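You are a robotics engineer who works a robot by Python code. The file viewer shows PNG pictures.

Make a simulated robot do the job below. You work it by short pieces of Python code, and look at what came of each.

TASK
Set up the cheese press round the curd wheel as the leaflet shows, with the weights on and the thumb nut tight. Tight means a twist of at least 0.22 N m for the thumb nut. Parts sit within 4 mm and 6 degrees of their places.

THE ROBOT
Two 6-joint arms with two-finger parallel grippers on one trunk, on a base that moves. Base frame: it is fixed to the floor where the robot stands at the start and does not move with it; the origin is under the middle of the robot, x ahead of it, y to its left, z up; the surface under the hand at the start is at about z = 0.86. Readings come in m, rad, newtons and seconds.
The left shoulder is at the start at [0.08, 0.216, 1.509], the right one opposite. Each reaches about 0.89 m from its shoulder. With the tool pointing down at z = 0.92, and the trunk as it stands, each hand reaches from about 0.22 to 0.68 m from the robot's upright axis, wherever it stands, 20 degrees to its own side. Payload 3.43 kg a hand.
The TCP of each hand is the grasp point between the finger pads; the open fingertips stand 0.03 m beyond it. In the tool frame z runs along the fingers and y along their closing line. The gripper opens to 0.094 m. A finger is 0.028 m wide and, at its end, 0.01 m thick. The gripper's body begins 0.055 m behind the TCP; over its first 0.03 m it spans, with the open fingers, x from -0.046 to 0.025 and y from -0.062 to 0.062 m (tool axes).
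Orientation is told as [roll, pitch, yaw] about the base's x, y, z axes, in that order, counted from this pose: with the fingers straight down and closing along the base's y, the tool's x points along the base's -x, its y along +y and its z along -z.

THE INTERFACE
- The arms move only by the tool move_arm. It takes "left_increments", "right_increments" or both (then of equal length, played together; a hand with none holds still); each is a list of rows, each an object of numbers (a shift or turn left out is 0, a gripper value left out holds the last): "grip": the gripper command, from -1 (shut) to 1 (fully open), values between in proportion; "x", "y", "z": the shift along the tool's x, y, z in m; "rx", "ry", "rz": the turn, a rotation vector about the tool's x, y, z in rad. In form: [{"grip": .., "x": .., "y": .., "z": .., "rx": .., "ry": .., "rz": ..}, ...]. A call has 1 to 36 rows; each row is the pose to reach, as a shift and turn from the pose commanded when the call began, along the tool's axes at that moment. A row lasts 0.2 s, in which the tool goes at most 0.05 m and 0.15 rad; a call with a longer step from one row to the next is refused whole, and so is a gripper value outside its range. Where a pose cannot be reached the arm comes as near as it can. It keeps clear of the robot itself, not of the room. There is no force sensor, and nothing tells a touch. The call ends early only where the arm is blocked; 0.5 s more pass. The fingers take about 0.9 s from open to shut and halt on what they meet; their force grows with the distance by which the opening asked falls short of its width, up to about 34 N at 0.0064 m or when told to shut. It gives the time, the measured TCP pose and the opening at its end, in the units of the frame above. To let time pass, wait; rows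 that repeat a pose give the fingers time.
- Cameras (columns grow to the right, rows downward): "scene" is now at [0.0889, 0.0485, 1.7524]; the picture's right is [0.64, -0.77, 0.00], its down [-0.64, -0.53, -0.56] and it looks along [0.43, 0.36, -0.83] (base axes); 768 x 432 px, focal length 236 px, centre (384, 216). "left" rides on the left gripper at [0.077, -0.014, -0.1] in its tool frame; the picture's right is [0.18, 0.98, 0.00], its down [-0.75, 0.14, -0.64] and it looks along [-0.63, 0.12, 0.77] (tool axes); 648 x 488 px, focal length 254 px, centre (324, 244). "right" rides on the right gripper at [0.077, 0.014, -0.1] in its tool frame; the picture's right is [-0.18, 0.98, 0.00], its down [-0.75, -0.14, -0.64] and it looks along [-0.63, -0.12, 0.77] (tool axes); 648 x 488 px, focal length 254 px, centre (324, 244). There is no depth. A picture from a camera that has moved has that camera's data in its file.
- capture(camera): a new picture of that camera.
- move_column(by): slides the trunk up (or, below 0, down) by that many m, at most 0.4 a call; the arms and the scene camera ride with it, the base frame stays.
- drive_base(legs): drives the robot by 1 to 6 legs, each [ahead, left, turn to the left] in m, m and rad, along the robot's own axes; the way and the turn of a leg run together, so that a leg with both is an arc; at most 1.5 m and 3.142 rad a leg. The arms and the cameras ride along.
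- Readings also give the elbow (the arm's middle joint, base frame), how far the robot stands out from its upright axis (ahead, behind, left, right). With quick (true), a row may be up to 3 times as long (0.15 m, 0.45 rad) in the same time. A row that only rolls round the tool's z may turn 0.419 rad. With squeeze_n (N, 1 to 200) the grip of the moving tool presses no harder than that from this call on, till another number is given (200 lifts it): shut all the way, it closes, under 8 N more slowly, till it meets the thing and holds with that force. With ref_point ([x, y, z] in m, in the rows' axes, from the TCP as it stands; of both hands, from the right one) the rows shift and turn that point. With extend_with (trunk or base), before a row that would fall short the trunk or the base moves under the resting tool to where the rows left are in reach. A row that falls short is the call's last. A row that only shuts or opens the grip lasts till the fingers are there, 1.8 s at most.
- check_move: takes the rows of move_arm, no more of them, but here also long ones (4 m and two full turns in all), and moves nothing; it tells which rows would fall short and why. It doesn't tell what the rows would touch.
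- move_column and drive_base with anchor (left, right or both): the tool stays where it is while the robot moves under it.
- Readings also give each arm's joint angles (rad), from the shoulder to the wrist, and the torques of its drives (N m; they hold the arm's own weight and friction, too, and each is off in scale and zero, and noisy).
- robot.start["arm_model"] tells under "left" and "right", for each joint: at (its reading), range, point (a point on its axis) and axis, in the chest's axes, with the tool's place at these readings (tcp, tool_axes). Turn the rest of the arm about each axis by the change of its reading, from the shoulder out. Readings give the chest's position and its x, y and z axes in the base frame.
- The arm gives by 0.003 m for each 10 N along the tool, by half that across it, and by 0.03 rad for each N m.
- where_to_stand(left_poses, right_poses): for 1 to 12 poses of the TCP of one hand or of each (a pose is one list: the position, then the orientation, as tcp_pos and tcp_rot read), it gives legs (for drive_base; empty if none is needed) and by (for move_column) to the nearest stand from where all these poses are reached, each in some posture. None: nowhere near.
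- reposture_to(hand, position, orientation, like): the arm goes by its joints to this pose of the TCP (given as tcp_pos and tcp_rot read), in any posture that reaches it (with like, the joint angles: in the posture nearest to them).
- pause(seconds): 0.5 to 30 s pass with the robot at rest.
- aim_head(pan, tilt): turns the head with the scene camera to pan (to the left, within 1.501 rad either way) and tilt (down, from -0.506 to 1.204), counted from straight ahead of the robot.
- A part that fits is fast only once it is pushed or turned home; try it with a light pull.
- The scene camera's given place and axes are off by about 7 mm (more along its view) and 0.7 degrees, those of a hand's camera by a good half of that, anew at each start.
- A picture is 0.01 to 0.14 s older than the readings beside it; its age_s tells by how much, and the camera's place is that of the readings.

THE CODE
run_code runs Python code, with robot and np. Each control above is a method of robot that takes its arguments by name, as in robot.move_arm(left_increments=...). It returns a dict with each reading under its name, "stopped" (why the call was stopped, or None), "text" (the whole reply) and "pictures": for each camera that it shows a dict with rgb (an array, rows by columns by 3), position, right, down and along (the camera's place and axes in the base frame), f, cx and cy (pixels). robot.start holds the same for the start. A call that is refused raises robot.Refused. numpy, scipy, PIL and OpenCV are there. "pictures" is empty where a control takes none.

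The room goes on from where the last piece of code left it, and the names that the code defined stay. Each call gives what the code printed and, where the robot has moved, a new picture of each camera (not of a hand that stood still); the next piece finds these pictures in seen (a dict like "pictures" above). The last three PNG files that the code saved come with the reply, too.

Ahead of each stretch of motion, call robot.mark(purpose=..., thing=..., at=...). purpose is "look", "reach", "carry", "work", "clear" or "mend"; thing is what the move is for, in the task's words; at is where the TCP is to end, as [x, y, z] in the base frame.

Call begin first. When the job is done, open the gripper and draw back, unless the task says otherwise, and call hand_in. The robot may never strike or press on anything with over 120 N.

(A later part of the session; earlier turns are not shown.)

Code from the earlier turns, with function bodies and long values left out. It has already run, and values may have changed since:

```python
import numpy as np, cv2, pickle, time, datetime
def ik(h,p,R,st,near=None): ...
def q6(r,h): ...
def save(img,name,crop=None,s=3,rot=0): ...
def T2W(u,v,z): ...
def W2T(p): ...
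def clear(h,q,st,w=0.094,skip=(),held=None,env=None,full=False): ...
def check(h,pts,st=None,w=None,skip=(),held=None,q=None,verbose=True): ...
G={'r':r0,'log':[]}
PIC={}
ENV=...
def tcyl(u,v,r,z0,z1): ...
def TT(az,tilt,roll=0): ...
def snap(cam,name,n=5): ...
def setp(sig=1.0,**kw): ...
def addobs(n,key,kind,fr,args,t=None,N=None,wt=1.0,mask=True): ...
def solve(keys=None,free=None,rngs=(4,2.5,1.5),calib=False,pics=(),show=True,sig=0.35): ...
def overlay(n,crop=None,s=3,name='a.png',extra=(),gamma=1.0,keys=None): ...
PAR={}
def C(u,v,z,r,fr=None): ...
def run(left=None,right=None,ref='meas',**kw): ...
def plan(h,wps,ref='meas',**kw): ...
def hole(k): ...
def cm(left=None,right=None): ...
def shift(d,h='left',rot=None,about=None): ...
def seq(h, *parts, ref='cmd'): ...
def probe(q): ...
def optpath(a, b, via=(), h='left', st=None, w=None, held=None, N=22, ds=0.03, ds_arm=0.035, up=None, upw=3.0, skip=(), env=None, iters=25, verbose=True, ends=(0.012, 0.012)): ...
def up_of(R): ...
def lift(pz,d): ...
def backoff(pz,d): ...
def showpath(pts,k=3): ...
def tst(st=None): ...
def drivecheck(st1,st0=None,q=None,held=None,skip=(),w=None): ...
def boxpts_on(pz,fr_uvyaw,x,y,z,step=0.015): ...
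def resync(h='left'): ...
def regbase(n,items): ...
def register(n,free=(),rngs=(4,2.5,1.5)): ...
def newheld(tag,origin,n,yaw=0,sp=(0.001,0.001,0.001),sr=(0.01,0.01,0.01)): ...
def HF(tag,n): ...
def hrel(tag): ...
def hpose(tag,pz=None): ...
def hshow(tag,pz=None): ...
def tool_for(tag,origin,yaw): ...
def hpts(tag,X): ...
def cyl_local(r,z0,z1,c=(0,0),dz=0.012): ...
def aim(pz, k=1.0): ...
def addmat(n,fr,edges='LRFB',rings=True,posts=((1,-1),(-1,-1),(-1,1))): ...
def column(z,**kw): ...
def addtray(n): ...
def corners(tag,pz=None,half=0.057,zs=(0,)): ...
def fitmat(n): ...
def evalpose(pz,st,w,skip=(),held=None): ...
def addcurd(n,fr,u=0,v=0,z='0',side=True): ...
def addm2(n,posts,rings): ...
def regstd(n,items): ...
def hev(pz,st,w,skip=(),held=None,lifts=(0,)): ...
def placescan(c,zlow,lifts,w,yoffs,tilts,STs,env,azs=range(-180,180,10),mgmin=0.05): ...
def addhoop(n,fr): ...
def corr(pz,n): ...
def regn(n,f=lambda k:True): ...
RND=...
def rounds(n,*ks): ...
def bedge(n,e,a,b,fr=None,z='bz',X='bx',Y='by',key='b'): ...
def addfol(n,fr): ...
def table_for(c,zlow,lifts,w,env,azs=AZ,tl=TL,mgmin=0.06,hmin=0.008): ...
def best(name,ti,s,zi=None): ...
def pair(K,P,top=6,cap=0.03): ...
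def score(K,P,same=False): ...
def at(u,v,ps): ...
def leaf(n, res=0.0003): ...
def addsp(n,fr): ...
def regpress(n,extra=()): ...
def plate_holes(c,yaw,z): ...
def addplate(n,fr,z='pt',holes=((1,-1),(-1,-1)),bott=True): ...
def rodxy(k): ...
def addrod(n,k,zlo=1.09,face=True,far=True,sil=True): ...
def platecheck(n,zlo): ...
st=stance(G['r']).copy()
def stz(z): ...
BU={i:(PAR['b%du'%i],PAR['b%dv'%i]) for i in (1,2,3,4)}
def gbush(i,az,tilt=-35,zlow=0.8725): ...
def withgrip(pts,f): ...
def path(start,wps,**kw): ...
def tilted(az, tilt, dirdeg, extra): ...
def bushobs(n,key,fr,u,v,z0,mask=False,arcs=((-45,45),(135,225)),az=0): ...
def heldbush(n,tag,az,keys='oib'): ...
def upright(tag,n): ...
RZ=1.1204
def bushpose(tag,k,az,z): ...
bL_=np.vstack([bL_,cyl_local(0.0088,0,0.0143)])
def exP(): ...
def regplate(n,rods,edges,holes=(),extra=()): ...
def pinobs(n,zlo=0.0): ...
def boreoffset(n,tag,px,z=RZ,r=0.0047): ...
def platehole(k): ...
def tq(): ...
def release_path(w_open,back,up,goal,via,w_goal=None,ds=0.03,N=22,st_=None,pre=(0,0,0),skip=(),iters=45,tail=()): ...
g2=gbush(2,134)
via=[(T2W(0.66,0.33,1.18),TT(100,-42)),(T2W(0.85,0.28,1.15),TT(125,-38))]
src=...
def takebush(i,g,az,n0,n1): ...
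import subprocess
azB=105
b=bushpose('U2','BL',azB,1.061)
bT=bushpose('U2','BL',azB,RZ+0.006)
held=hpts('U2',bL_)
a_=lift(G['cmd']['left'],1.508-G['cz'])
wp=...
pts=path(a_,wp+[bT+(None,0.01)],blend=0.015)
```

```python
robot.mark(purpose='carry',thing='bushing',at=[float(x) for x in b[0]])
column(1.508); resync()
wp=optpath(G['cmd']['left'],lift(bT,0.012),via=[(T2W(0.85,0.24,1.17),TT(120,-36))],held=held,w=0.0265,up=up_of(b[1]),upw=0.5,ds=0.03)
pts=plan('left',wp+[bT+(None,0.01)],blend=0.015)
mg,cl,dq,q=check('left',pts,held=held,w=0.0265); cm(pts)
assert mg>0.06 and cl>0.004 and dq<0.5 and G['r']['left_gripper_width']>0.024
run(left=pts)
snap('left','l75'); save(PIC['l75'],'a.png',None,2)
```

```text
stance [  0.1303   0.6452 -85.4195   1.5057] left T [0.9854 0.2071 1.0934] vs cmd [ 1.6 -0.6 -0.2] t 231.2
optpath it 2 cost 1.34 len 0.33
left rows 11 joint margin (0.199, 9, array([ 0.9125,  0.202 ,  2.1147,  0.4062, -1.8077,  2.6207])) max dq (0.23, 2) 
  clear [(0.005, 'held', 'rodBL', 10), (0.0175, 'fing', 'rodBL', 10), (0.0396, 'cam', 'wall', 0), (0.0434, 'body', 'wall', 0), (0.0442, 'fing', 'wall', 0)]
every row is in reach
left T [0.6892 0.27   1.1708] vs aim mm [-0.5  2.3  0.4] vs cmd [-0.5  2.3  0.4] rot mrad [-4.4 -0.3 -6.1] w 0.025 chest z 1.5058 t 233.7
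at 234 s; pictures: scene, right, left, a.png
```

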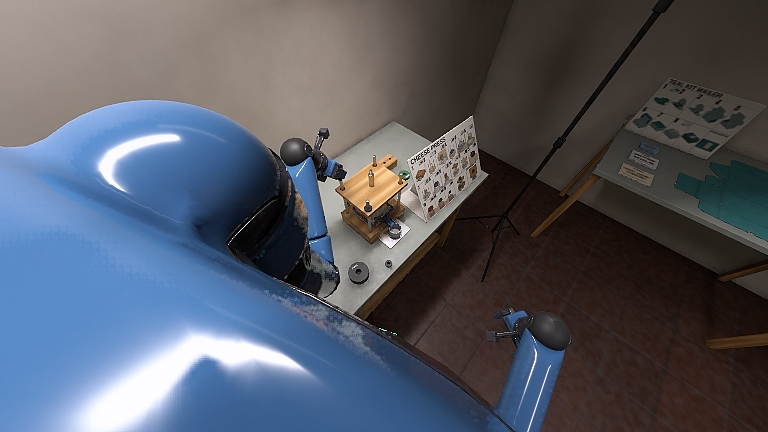

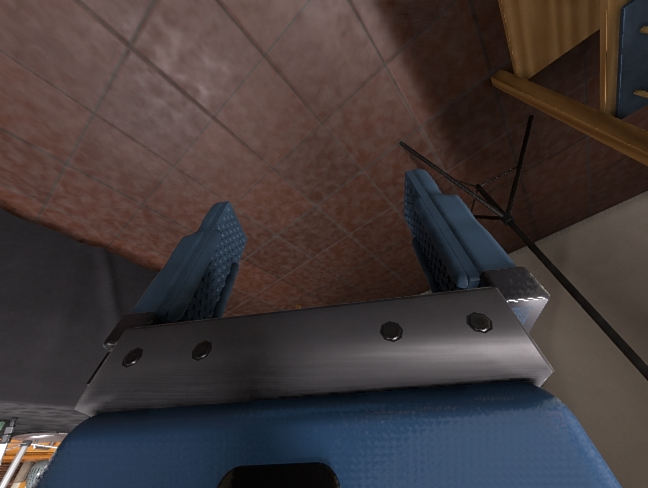

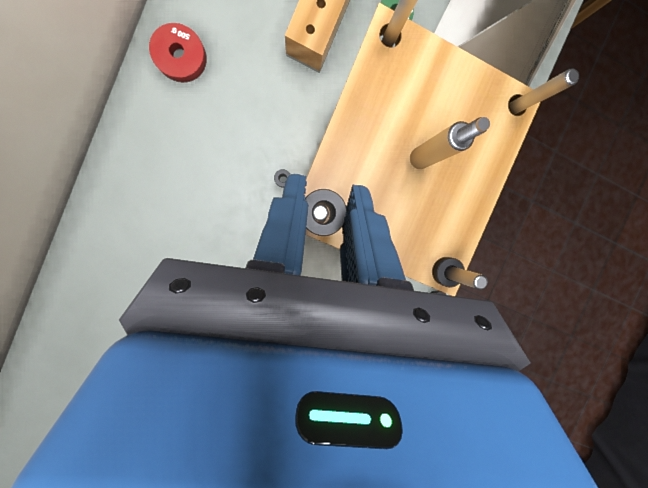

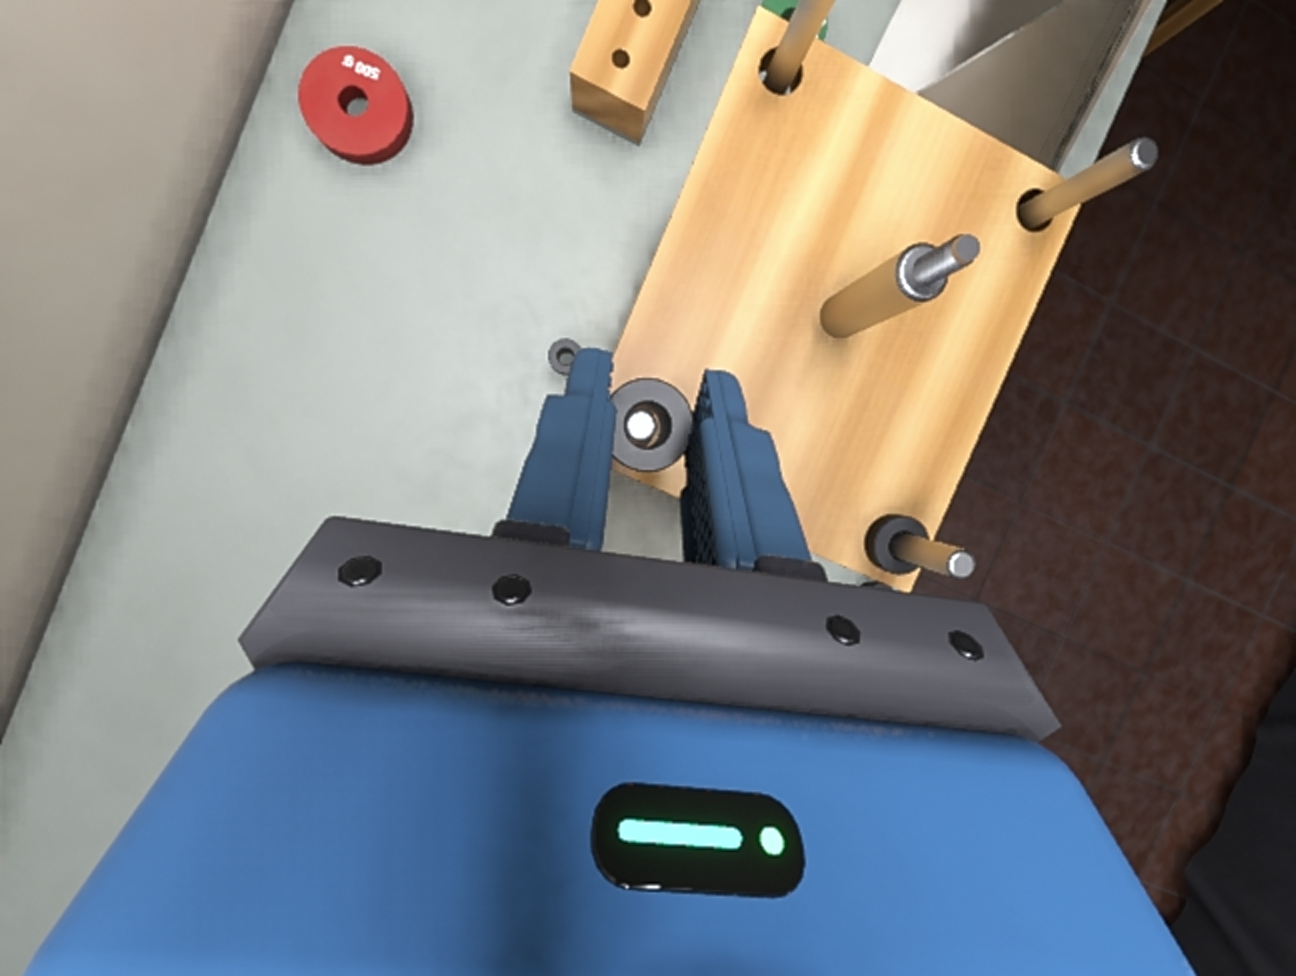

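```python
n='l75'
regplate(n,['BR','FR','FL'],[('B',-0.09,0.05),('R',-0.06,0.06),('F',-0.06,0.06)],holes=['BR','FR'],extra=['red']); pinobs(n); regn(n)
heldbush(n,'U2',0); upright('U2',n); hshow('U2',n)
d,o=boreoffset(n,'U2',(320.5,212.5)); print(hole('BL'),platehole('BL'))
overlay(n,(280,165,370,255),8,'a.png',gamma=0.8); overlay(n,(250,0,600,320),3,'b.png')
```

```text
registered l75 326 edges, med 0.22 [0.6, -0.4, 0.4, 0.9, 2.0, 0.1] bad []
U2 origin [0.6917 0.2594 1.1262] axis lean (u,v) mrad [4.7 2.9] yaw 1.8289
target at 0.6919 0.2585 r 0.0046; held origin [0.6917 0.2594 1.1262] to go mm [ 0.1168 -0.9502] (click only [ 0.1171 -1.1228] )
[0.6922 0.2581] [0.6919 0.2583]
at 234 s; pictures: a.png, b.png
```

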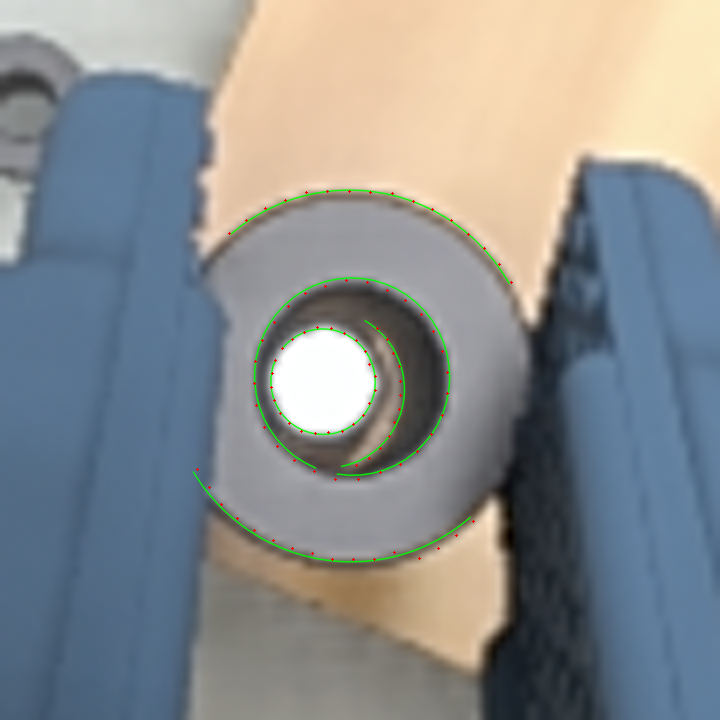

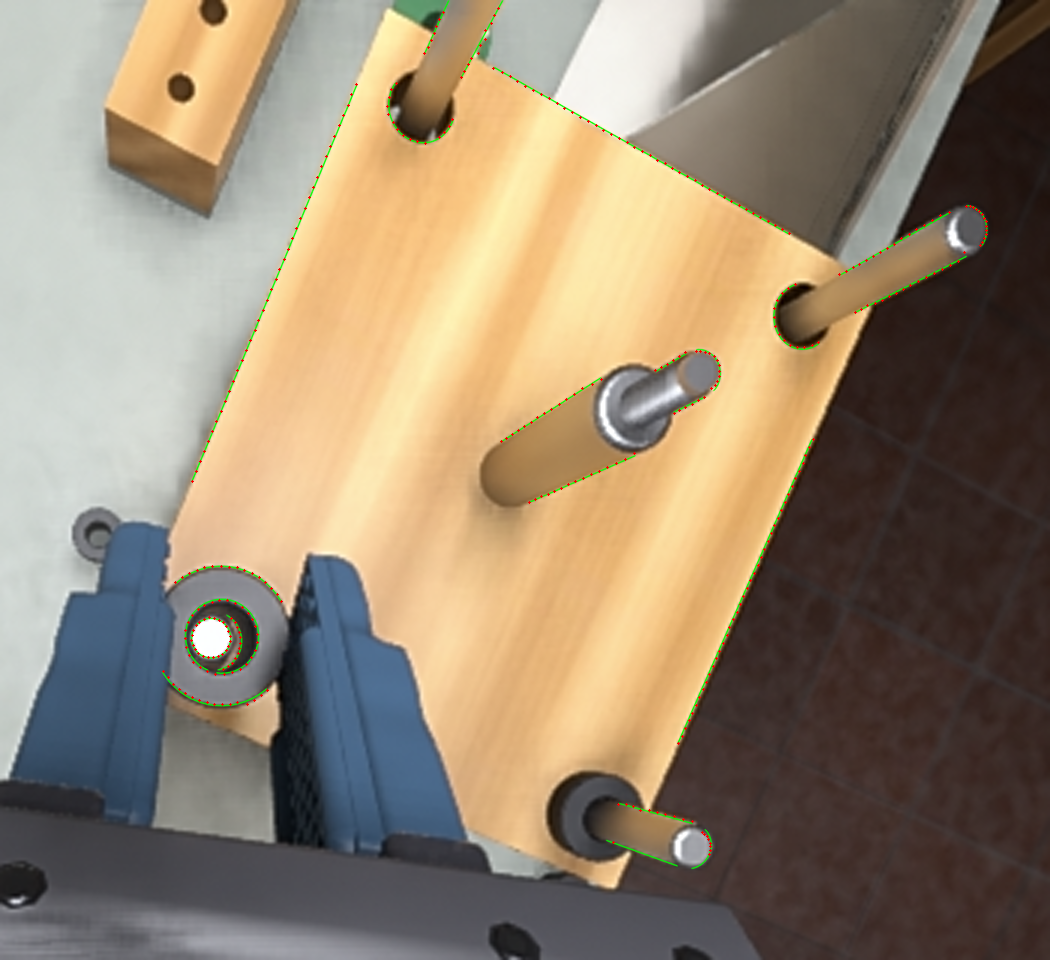

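```python
dd=np.array([0.0001,-0.0011])
pts=plan('left',[shift([dd[0],dd[1],-0.003])+(None,0.004),shift([dd[0],dd[1],-0.014])+(None,0.004),shift([dd[0],dd[1],1.076-o[2]])+(None,0.012)],blend=0.002)
check('left',pts,skip=(('fing','rodBL'),)); cm(pts)
run(left=pts); tq()
n='l76'; snap('left',n)
for j in range(6): pass
regplate(n,['FR','FL'],[('B',-0.09,0.05),('R',-0.06,0.06),('F',-0.06,0.06)],holes=['FR']); pinobs(n); regn(n)
heldbush(n,'U2',0,keys='o'); hshow('U2',n); print(platehole('BL'))
overlay(n,(280,165,370,255),8,'a.png',gamma=0.8); overlay(n,(250,0,648,340),3,'b.png')
```

```text
left rows 7 joint margin (0.236, 0, array([ 0.9089,  0.1816,  2.0942,  0.4016, -1.7708,  2.6064])) max dq (0.03, 6) 
  clear [(0.0155, 'fing', 'plate', 6), (0.0552, 'body', 'rodBL', 6), (0.0676, 'fing', 'pin', 4), (0.0725, 'fing', 'spacer', 6), (0.0726, 'fing', 'stud', 0)]
every row is in reach
left T [0.6891 0.2687 1.1211] vs aim mm [-0.6  2.   0.9] vs cmd [-0.6  2.   0.9] rot mrad [-4.4 -0.3 -4.1] w 0.025 chest z 1.5058 t 235.7
torques [-0.63, 10.13, -0.11, 6.73, 0.26, 0.31, 0.0] before [-0.42, 10.49, 0.21, 5.93, 0.27, 0.38, 0.02]
registered l76 268 edges, med 0.16 [0.3, -0.1, -0.6, -0.4, 2.4, -0.3] bad []
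U2 origin [0.6916 0.2583 1.0755] axis lean (u,v) mrad [4.7 3.8] yaw 1.8289
[0.6919 0.2583]
at 236 s; pictures: scene, left, a.png, b.png
```

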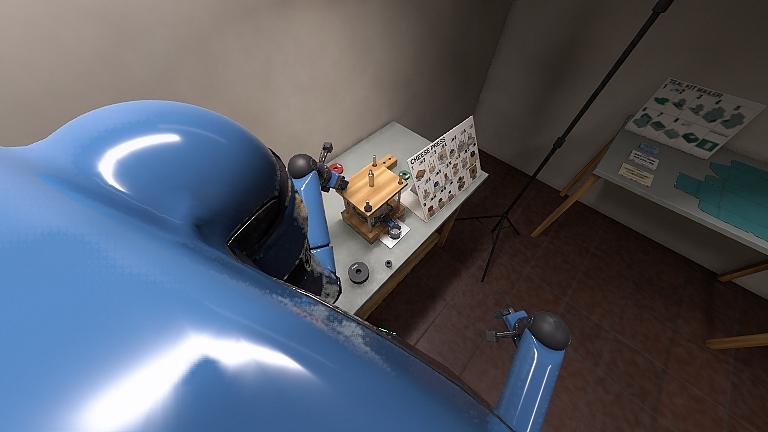

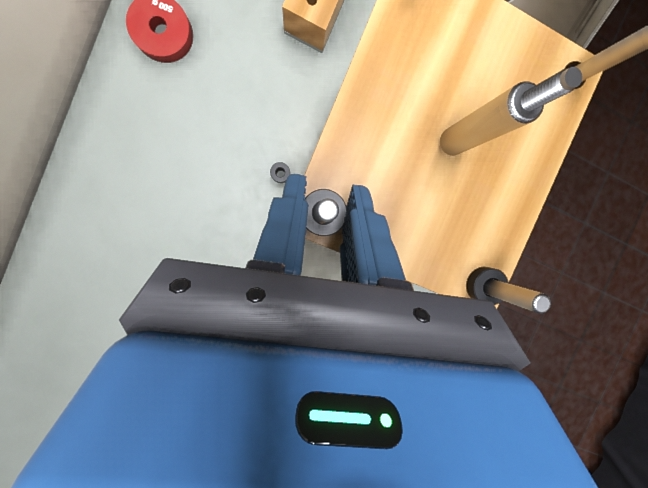

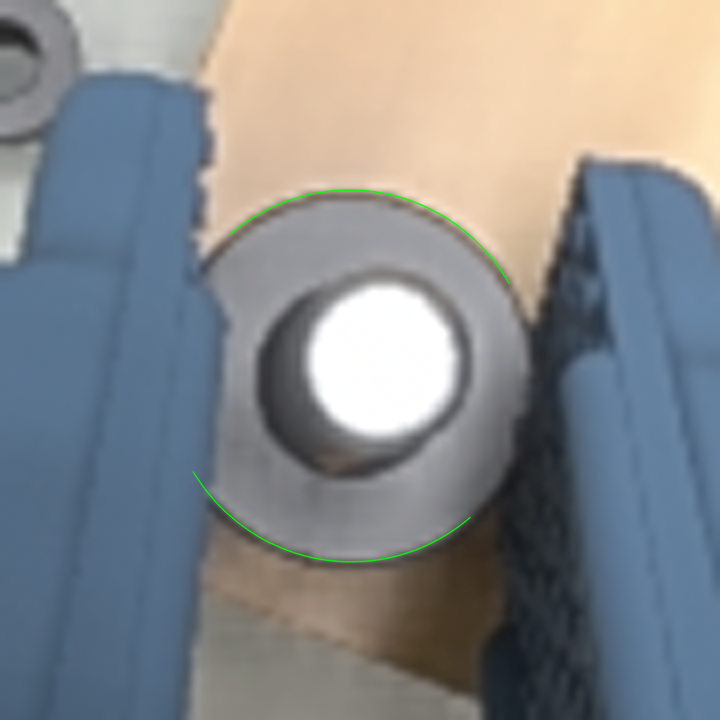

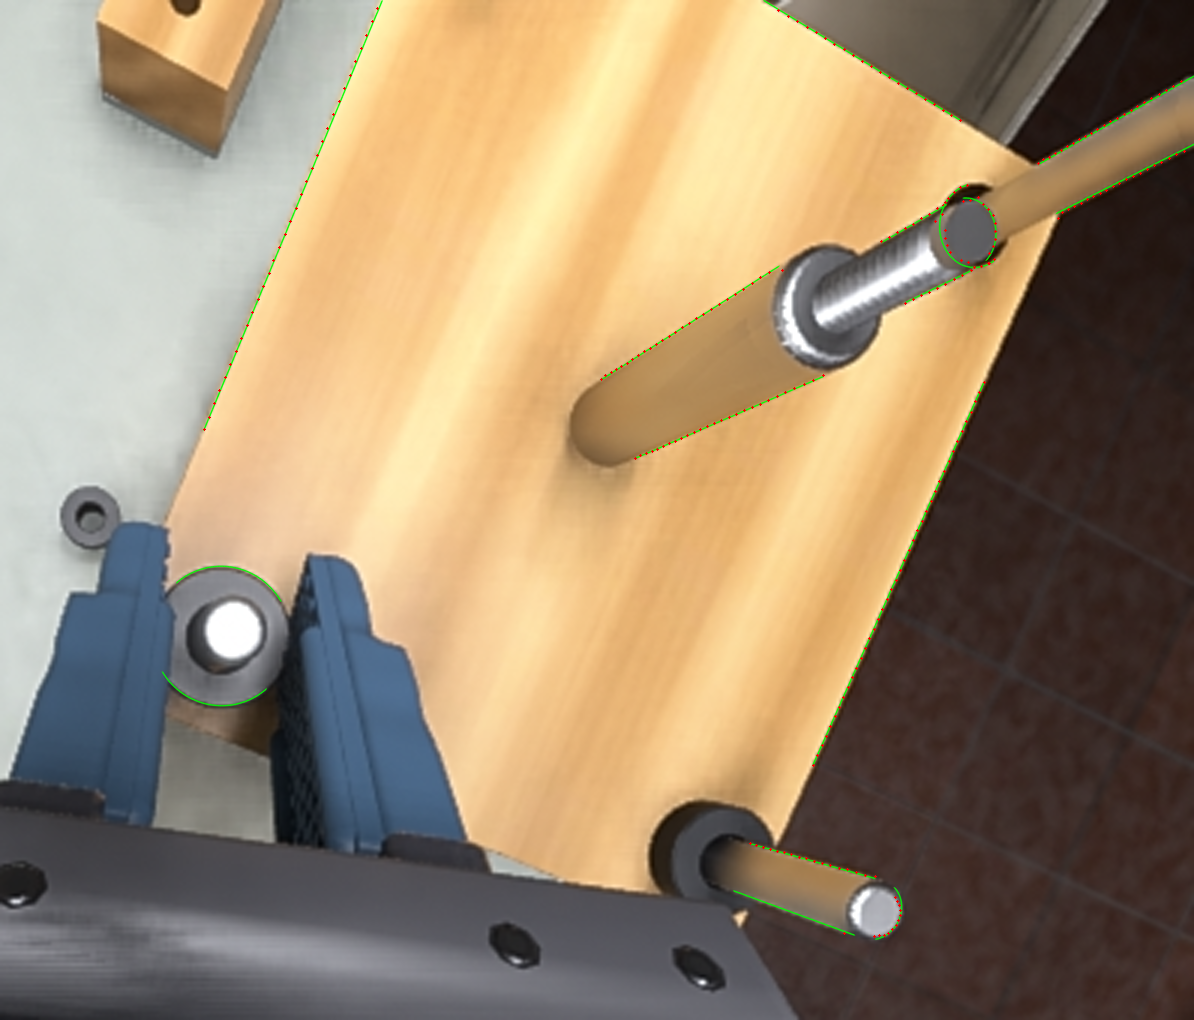

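```python
pts=plan('left',[shift([0.0002,0,1.0615-1.0755])+(None,0.004)],blend=0.002)
run(left=pts); tq()
n='l77'; snap('left',n)
regplate(n,['FR','FL'],[('B',-0.09,0.05),('R',-0.06,0.06),('F',-0.06,0.06)]); pinobs(n); regn(n)
hshow('U2',n); heldbush(n,'U2',0,keys='o')
overlay(n,(250,0,648,340),3,'b.png')
ENV['bushBL']=tcyl(*hole('BL'),0.0135,1.07,1.0835)
g3=gbush(3,20); s3=stz(1.327)
for az in (0,10,20,30,40):
    g=gbush(3,az); out=[]
    for z in (1.30,1.327,1.35,1.38):
        q,m=ik('left',*g,stz(z)); out.append((z,round(m,2),clear('left',q,stz(z),0.042,skip=('bush3','table'),full=True)[:3]) if q is not None else None)
    print(az); [print('   ',o_) for o_ in out]
```

```text
left T [0.6893 0.267  1.1078] vs aim mm [-0.6  0.3  1.6] vs cmd [-0.6  0.3  1.6] rot mrad [-4.4 -0.3 -4.1] w 0.025 chest z 1.5061 t 236.7
torques [-0.44, 9.64, 0.34, 6.37, 0.26, 0.44, -0.04] before [-0.63, 10.13, -0.11, 6.73, 0.26, 0.31, 0.0]
registered l77 249 edges, med 0.16 [0.3, 0.9, -0.3, -0.6, 2.4, 1.1] bad ['Pst']
U2 origin [0.6921 0.2576 1.0625] axis lean (u,v) mrad [5.2 4. ] yaw 1.8303
0
    None
    None
    None
    None
10
    (1.3, np.float64(0.02), [(0.0158, 'fing', 'base'), (0.0165, 'fore', 'plate'), (0.021, 'cam', 'plate')])
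    (1.327, np.float64(0.03), [(0.0158, 'fing', 'base'), (0.021, 'cam', 'plate'), (0.0226, 'fore', 'plate')])
    None
    None
20
    (1.3, np.float64(0.01), [(0.0113, 'fing', 'base'), (0.0231, 'cam', 'plate'), (0.0253, 'fing', 'cleats')])
    (1.327, np.float64(0.1), [(0.0113, 'fing', 'base'), (0.0231, 'cam', 'plate'), (0.0253, 'fing', 'cleats')])
    (1.35, np.float64(0.1), [(0.0113, 'fing', 'base'), (0.0231, 'cam', 'plate'), (0.0253, 'fing', 'cleats')])
    None
30
    (1.3, np.float64(0.03), [(0.0076, 'fing', 'base'), (0.0216, 'fing', 'cleats'), (0.0251, 'cam', 'plate')])
    (1.327, np.float64(0.1), [(0.0076, 'fing', 'base'), (0.0216, 'fing', 'cleats'), (0.0251, 'cam', 'plate')])
    (1.35, np.float64(0.17), [(0.0076, 'fing', 'base'), (0.0216, 'fing', 'cleats'), (0.0251, 'cam', 'plate')])
    (1.38, np.float64(0.13), [(0.0076, 'fing', 'base'), (0.0216, 'fing', 'cleats'), (0.0251, 'cam', 'plate')])
40
    (1.3, np.float64(0.06), [(0.0049, 'fing', 'base'), (0.0189, 'fing', 'cleats'), (0.0267, 'cam', 'plate')])
    (1.327, np.float64(0.13), [(0.0049, 'fing', 'base'), (0.0189, 'fing', 'cleats'), (0.0267, 'cam', 'plate')])
    (1.35, np.float64(0.19), [(0.0049, 'fing', 'base'), (0.0189, 'fing', 'cleats'), (0.0267, 'cam', 'plate')])
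    (1.38, np.float64(0.28), [(0.0049, 'fing', 'base'), (0.0189, 'fing', 'cleats'), (0.0267, 'cam', 'plate')])
at 237 s; pictures: scene, left, b.png
```

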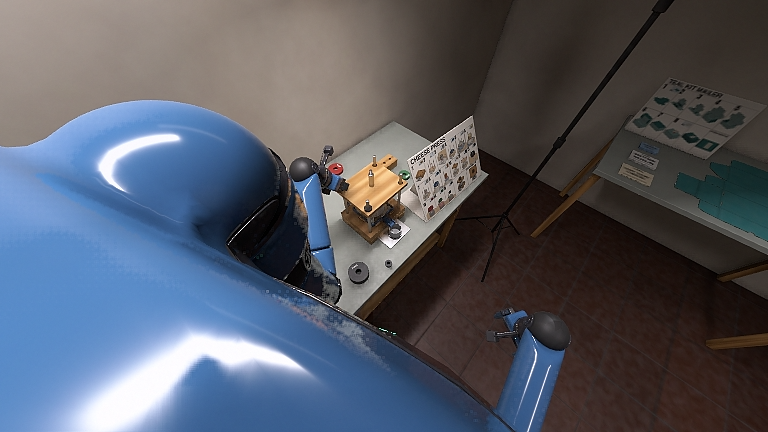

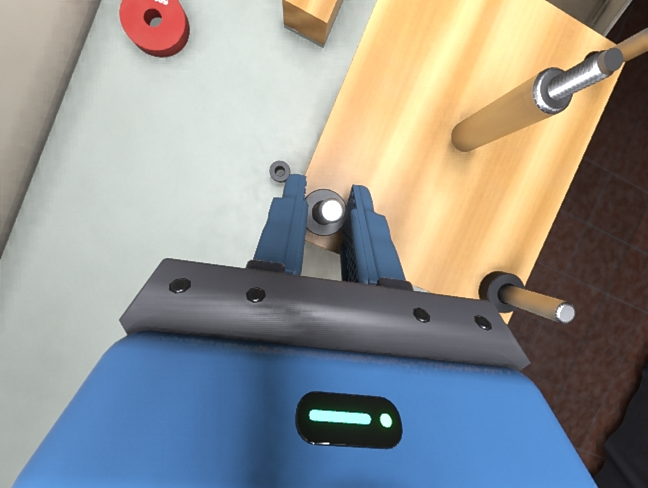

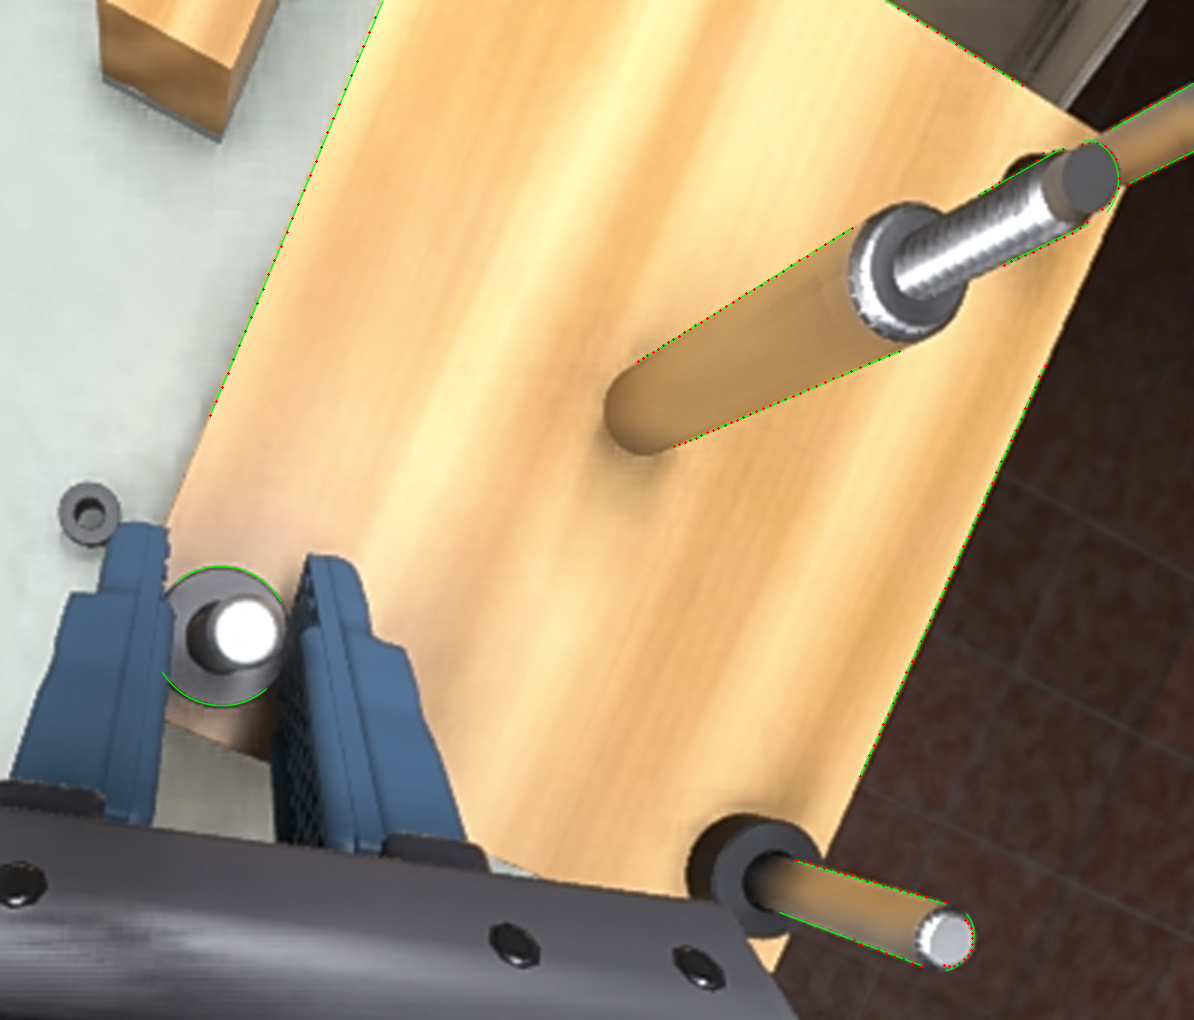

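```python
zc=1.335; g3=gbush(3,22); h3=lift(backoff(g3,0.03),0.005)
hv=lift(h3,1.508-zc)
print(W2T(hv[0]),ik('left',*hv,st),ik('left',*g3,stz(zc-0.001)))
pts,mg,cl,q=release_path(0.046,0.04,0.018,hv,[(T2W(0.77,0.29,1.17),TT(70,-35))],w_goal=0.042,skip=(('fing','bushBL'),('fing','plate')))
drivecheck(stz(zc-0.001),q=q,w=0.042)
p2=path(h3,[g3+(None,0.01)]); check('left',p2,st=stz(zc-0.001),q=q,w=0.042,skip=('bush3','table'))
```

```text
[0.779  0.2243 1.1077] (array([ 0.9603,  0.8818,  0.7115,  0.5107, -1.948 ,  1.0197]), np.float64(0.0590947215911688)) (array([ 0.938 ,  0.8425,  0.6948,  0.508 , -1.8882,  1.0114]), np.float64(0.11893020603632776))
optpath it 2 cost 0.98 len 0.17
near start
left rows 5 joint margin (0.163, 4, array([ 0.9991,  0.183 ,  2.0955,  0.5106, -1.8446,  2.4758])) max dq (0.08, 4) 
  clear [(0.0166, 'fing', 'rodBL', 1), (0.0438, 'body', 'rodBL', 0), (0.0573, 'fing', 'spacer', 0), (0.0594, 'fing', 'pin', 0), (0.0659, 'body', 'plate', 0)]
rest
left rows 13 joint margin (0.065, 12, array([ 0.9599,  0.8916,  0.6952,  0.5096, -1.9422,  1.0167])) max dq (0.15, 9) 
  clear [(0.0283, 'fing', 'rodBL', 0), (0.034, 'fing', 'plate', 12), (0.0377, 'fing', 'bushBL', 12), (0.0801, 'body', 'rodBL', 9), (0.0861, 'fing', 'pin', 0)]
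    [0.69  0.267 1.106] lean  35 toward  -75, cam side  -74
    [0.685 0.289 1.158] lean  35 toward  -76, cam side  -75
    [0.729 0.289 1.175] lean  36 toward  -94, cam side  -96
    [0.768 0.262 1.155] lean  36 toward -112, cam side -118
    [0.782 0.233 1.125] lean  35 toward -132, cam side -140
    [0.78  0.224 1.108] lean  35 toward -155, cam side -156
    [0.779 0.224 1.108] lean  35 toward -158, cam side -158
every row is in reach
leg [0.001 0.001 0.   ] left (0.0254, 'fing', 'bush3', np.float64(1.0)) right (0.3159, 'cam', 'table') base 0.022
left rows 4 joint margin (0.073, 0, array([ 0.9547,  0.8709,  0.7093,  0.51  , -1.9339,  1.0181])) max dq (0.02, 0) 
  clear [(0.0105, 'fing', 'base', 3), (0.0235, 'cam', 'plate', 3), (0.0245, 'fing', 'cleats', 3), (0.0299, 'fore', 'plate', 3), (0.0351, 'fing', 'rodBL', 3)]
at 237 s; pictures: scene
```

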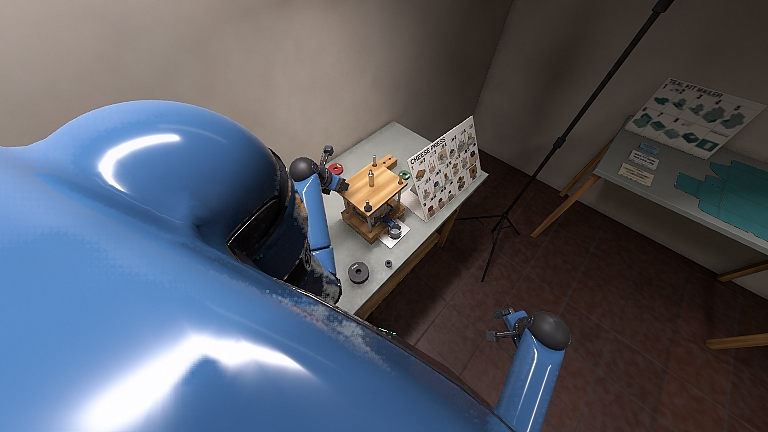

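```python
zc=1.342; g3=gbush(3,23); h3=lift(backoff(g3,0.03),0.003); hv=lift(h3,1.508-zc)
pts,mg,cl,q=release_path(0.046,0.04,0.018,hv,[(T2W(0.77,0.29,1.17),TT(70,-35))],w_goal=0.042,skip=(('fing','bushBL'),('fing','plate')))
_,c1,_=drivecheck(stz(zc-0.001),q=q,w=0.042)
p2=path(h3,[g3+(None,0.01)]); m2,c2,_,_=check('left',p2,st=stz(zc-0.001),q=q,w=0.042,skip=('bush3','table'))
assert mg>0.06 and cl>0.02 and c1>0.02 and m2>0.06
robot.mark(purpose='reach',thing='bushing',at=[float(x) for x in g3[0]])
run(left=pts)
snap('left','l78'); save(PIC['l78'],'a.png',None,2)
print(q6(G['r'],'left')); drivecheck(stz(zc-0.001),w=0.042)
```

```text
optpath it 4 cost 0.97 len 0.18
near start
left rows 5 joint margin (0.165, 4, array([ 0.9972,  0.18  ,  2.0978,  0.5078, -1.8423,  2.4806])) max dq (0.07, 4) 
  clear [(0.0166, 'fing', 'rodBL', 1), (0.0438, 'body', 'rodBL', 0), (0.0573, 'fing', 'spacer', 0), (0.0594, 'fing', 'pin', 0), (0.0659, 'body', 'plate', 0)]
rest
left rows 13 joint margin (0.079, 9, array([ 0.9991,  0.7354,  1.0067,  0.6005, -1.9282,  1.2702])) max dq (0.15, 10) 
  clear [(0.0282, 'fing', 'rodBL', 0), (0.0294, 'fing', 'plate', 12), (0.0366, 'fing', 'bushBL', 12), (0.0765, 'body', 'rodBL', 9), (0.0856, 'fing', 'pin', 0)]
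    [0.69  0.267 1.106] lean  35 toward  -75, cam side  -74
    [0.685 0.289 1.158] lean  35 toward  -76, cam side  -75
    [0.728 0.29  1.175] lean  36 toward  -93, cam side  -95
    [0.766 0.264 1.153] lean  36 toward -112, cam side -117
    [0.779 0.237 1.121] lean  35 toward -132, cam side -139
    [0.779 0.225 1.101] lean  35 toward -154, cam side -155
    [0.779 0.225 1.099] lean  35 toward -157, cam side -157
every row is in reach
leg [0.001 0.001 0.   ] left (0.0239, 'fing', 'bush3', np.float64(1.0)) right (0.3172, 'cam', 'table') base 0.022
left rows 4 joint margin (0.099, 0, array([ 0.9571,  0.8653,  0.6936,  0.511 , -1.9079,  1.0209])) max dq (0.02, 0) 
  clear [(0.0101, 'fing', 'base', 3), (0.0237, 'cam', 'plate', 3), (0.0241, 'fing', 'cleats', 3), (0.0313, 'fore', 'plate', 3), (0.035, 'fing', 'rodBL', 3)]
left T [0.7783 0.2248 1.1002] vs aim mm [-0.5 -0.   1.5] vs cmd [-0.5 -0.   1.5] rot mrad [-3.5  6.3 -4.8] w 0.0422 chest z 1.5061 t 241.1
[ 0.965  0.887  0.677  0.515 -1.922  1.012]
leg [0.001 0.001 0.   ] left (0.0254, 'fing', 'bush3', np.float64(1.0)) right (0.3172, 'cam', 'table') base 0.022
at 241 s; pictures: scene, left, a.png
```

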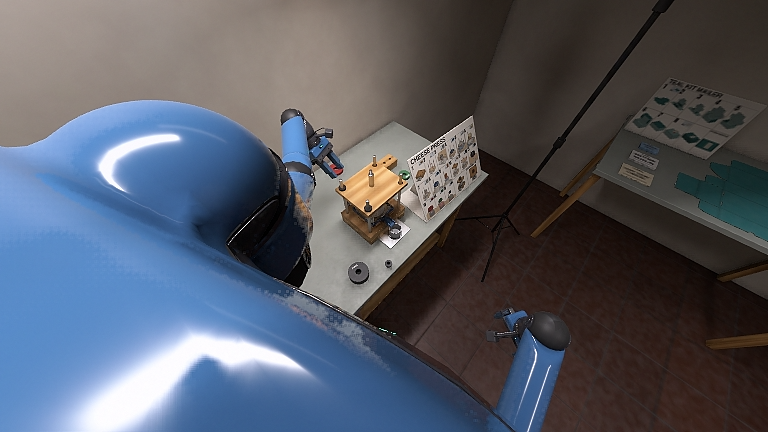

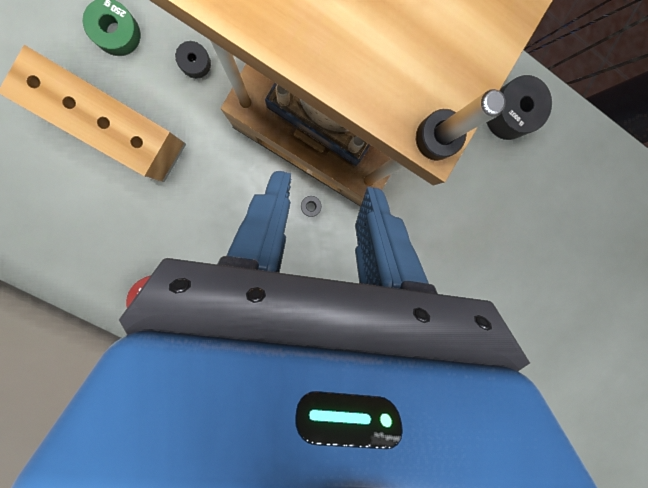

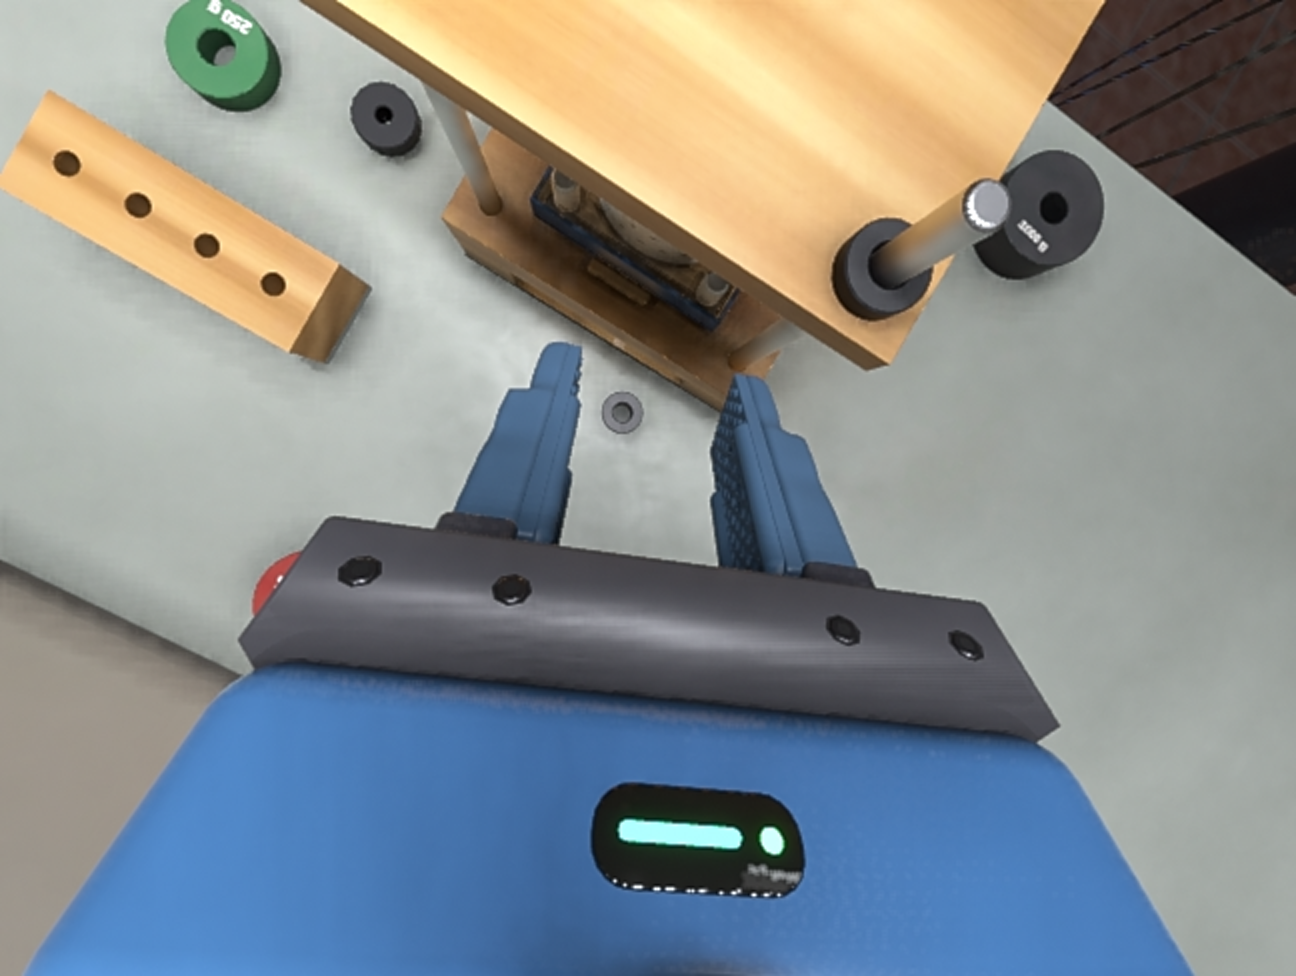

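```python
n='l78'
regplate(n,['BL'],[('B',-0.03,0.10),('L',-0.05,0.04)],extra=['gr','nut','bl','b3']); regn(n)
setp(qu=(hole('BL')[0],0.0006),qv=(hole('BL')[1],0.0006),qz=(1.083,0.003))
addobs(n,'q','arc',None,('qu','qv','qz-0.0005','bso'),(-120,120),N=24,mask=False); solve(lambda k:k==(n,'q'),free=['qu','qv','qz'],rngs=(2,1.2,0.8))
overlay(n,(380,60,560,200),6,'a.png',gamma=0.7,extra=[C(*hole('BL'),1.0718,PAR['bso'])])
print(hole('BL'),PAR['bso'])
column(zc); resync()
snap('left','l79'); save(PIC['l79'],'b.png',None,2)
```

```text
registered l78 259 edges, med 0.16 [-0.4, 0.8, -0.6, 2.2, -2.6, -1.7] bad []
edges 23 median |res| px 0.37 bad: []
qu=0.6917(0.4)  qv=0.2584(0.2)  qz=1.0832(0.8)
[0.6922 0.2581] 0.013786490916212125
stance [  0.1295   0.6471 -85.4195   1.3431] left T [0.7794 0.2248 0.9326] vs cmd [ 0.5 -0.  -0.1] t 243.7
at 244 s; pictures: scene, right, left, a.png, b.png
```

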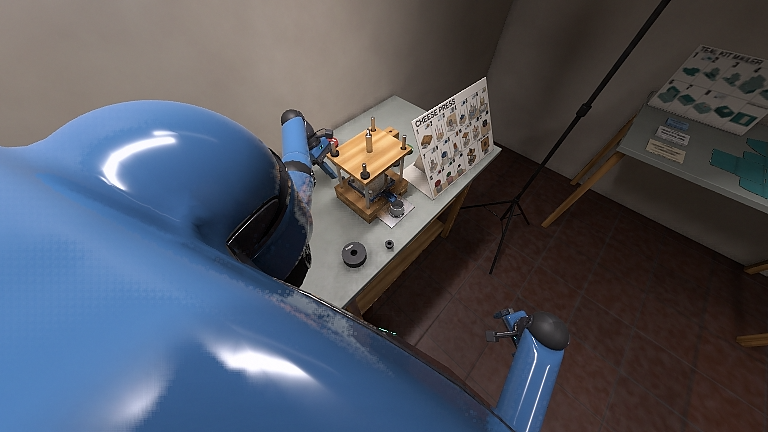

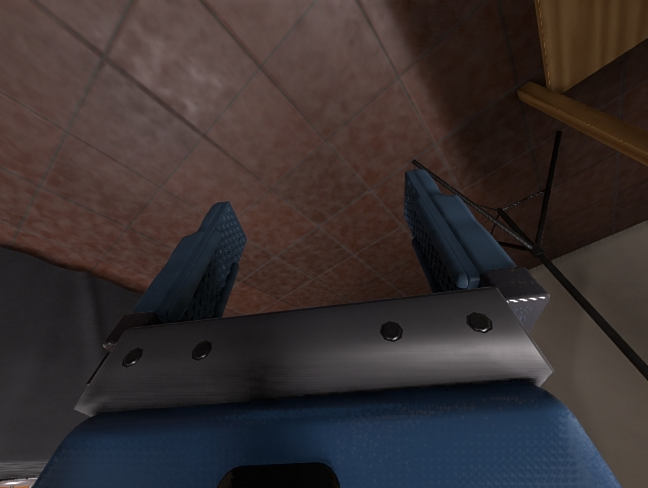

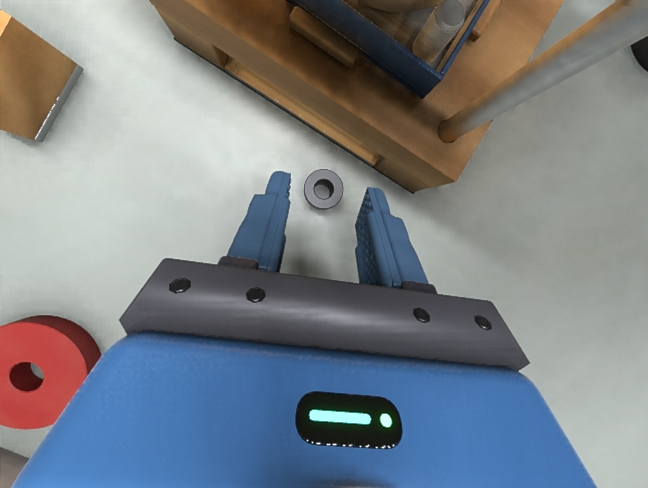

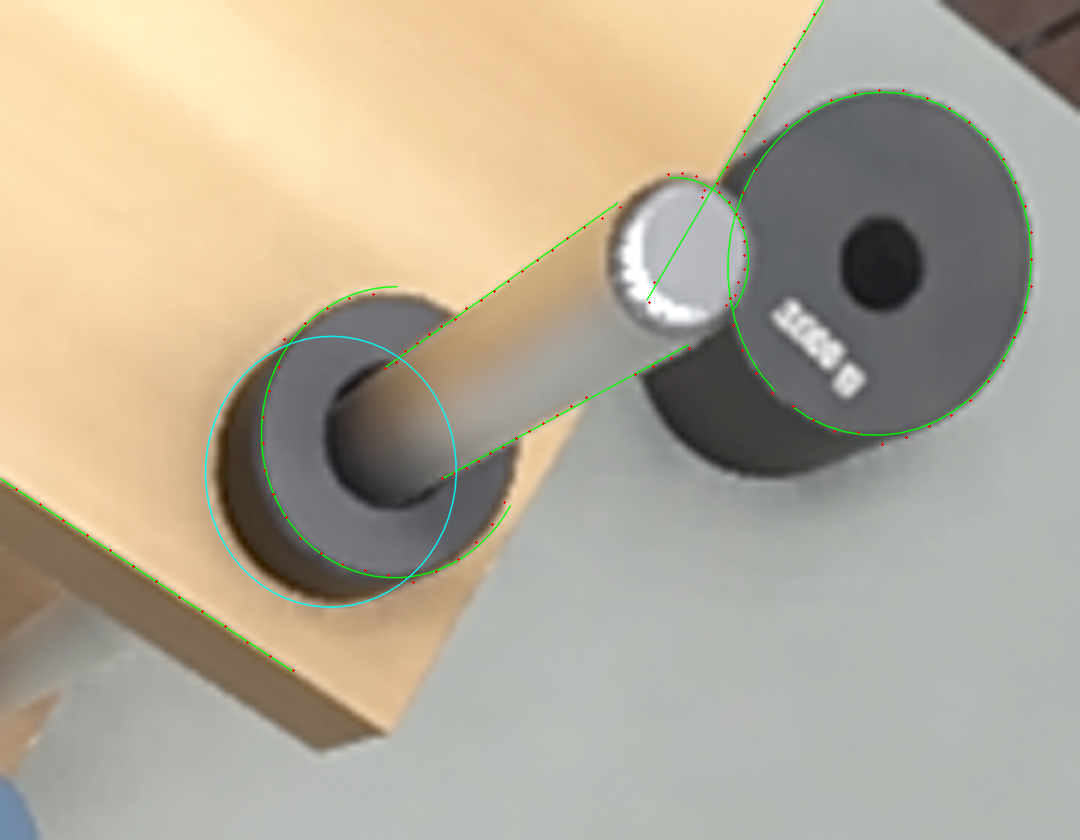

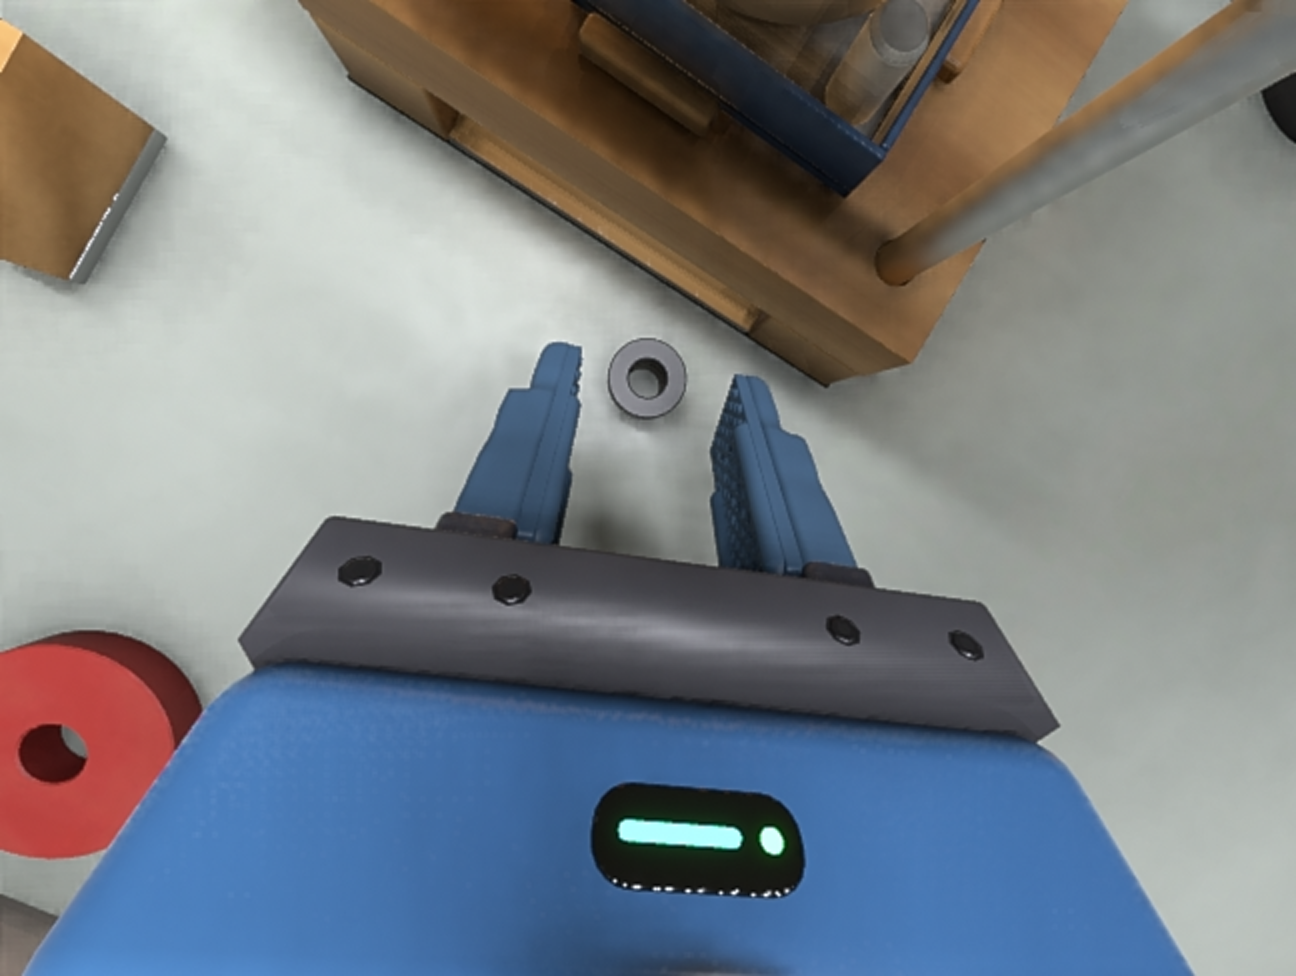

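```python
n='l79'
rounds(n,'b3'); addobs(n,'red','circ',None,RND['red'],(-20,200)); bedge(n,'B',-0.08,0.10); bedge(n,'L',-0.02,0.08); addrod(n,'BL',0.92,face=False)
for i in range(6): setp(**{n+'_%d'%i:(0.,0.001 if i<3 else 0.002)})
regn(n); overlay(n,(0,0,648,440),2,'a.png'); overlay(n,(280,150,370,240),8,'b.png',gamma=0.7)
print(BU[3],PAR['b3u'],PAR['b3v'],W2T(corr(g3,n)[0]-G['cmd']['left'][0]),W2T(g3[0]))
```

```text
registered l79 131 edges, med 0.26 [-0.1, 0.1, 0.8, 0.7, -1.7, -3.0] bad []
(0.7537340059846799, 0.21413107986987956) 0.7537340059846799 0.21413107986987956 [-0.0163 -0.0068 -0.0283] [0.763  0.2181 0.9051]
at 244 s; pictures: a.png, b.png
```

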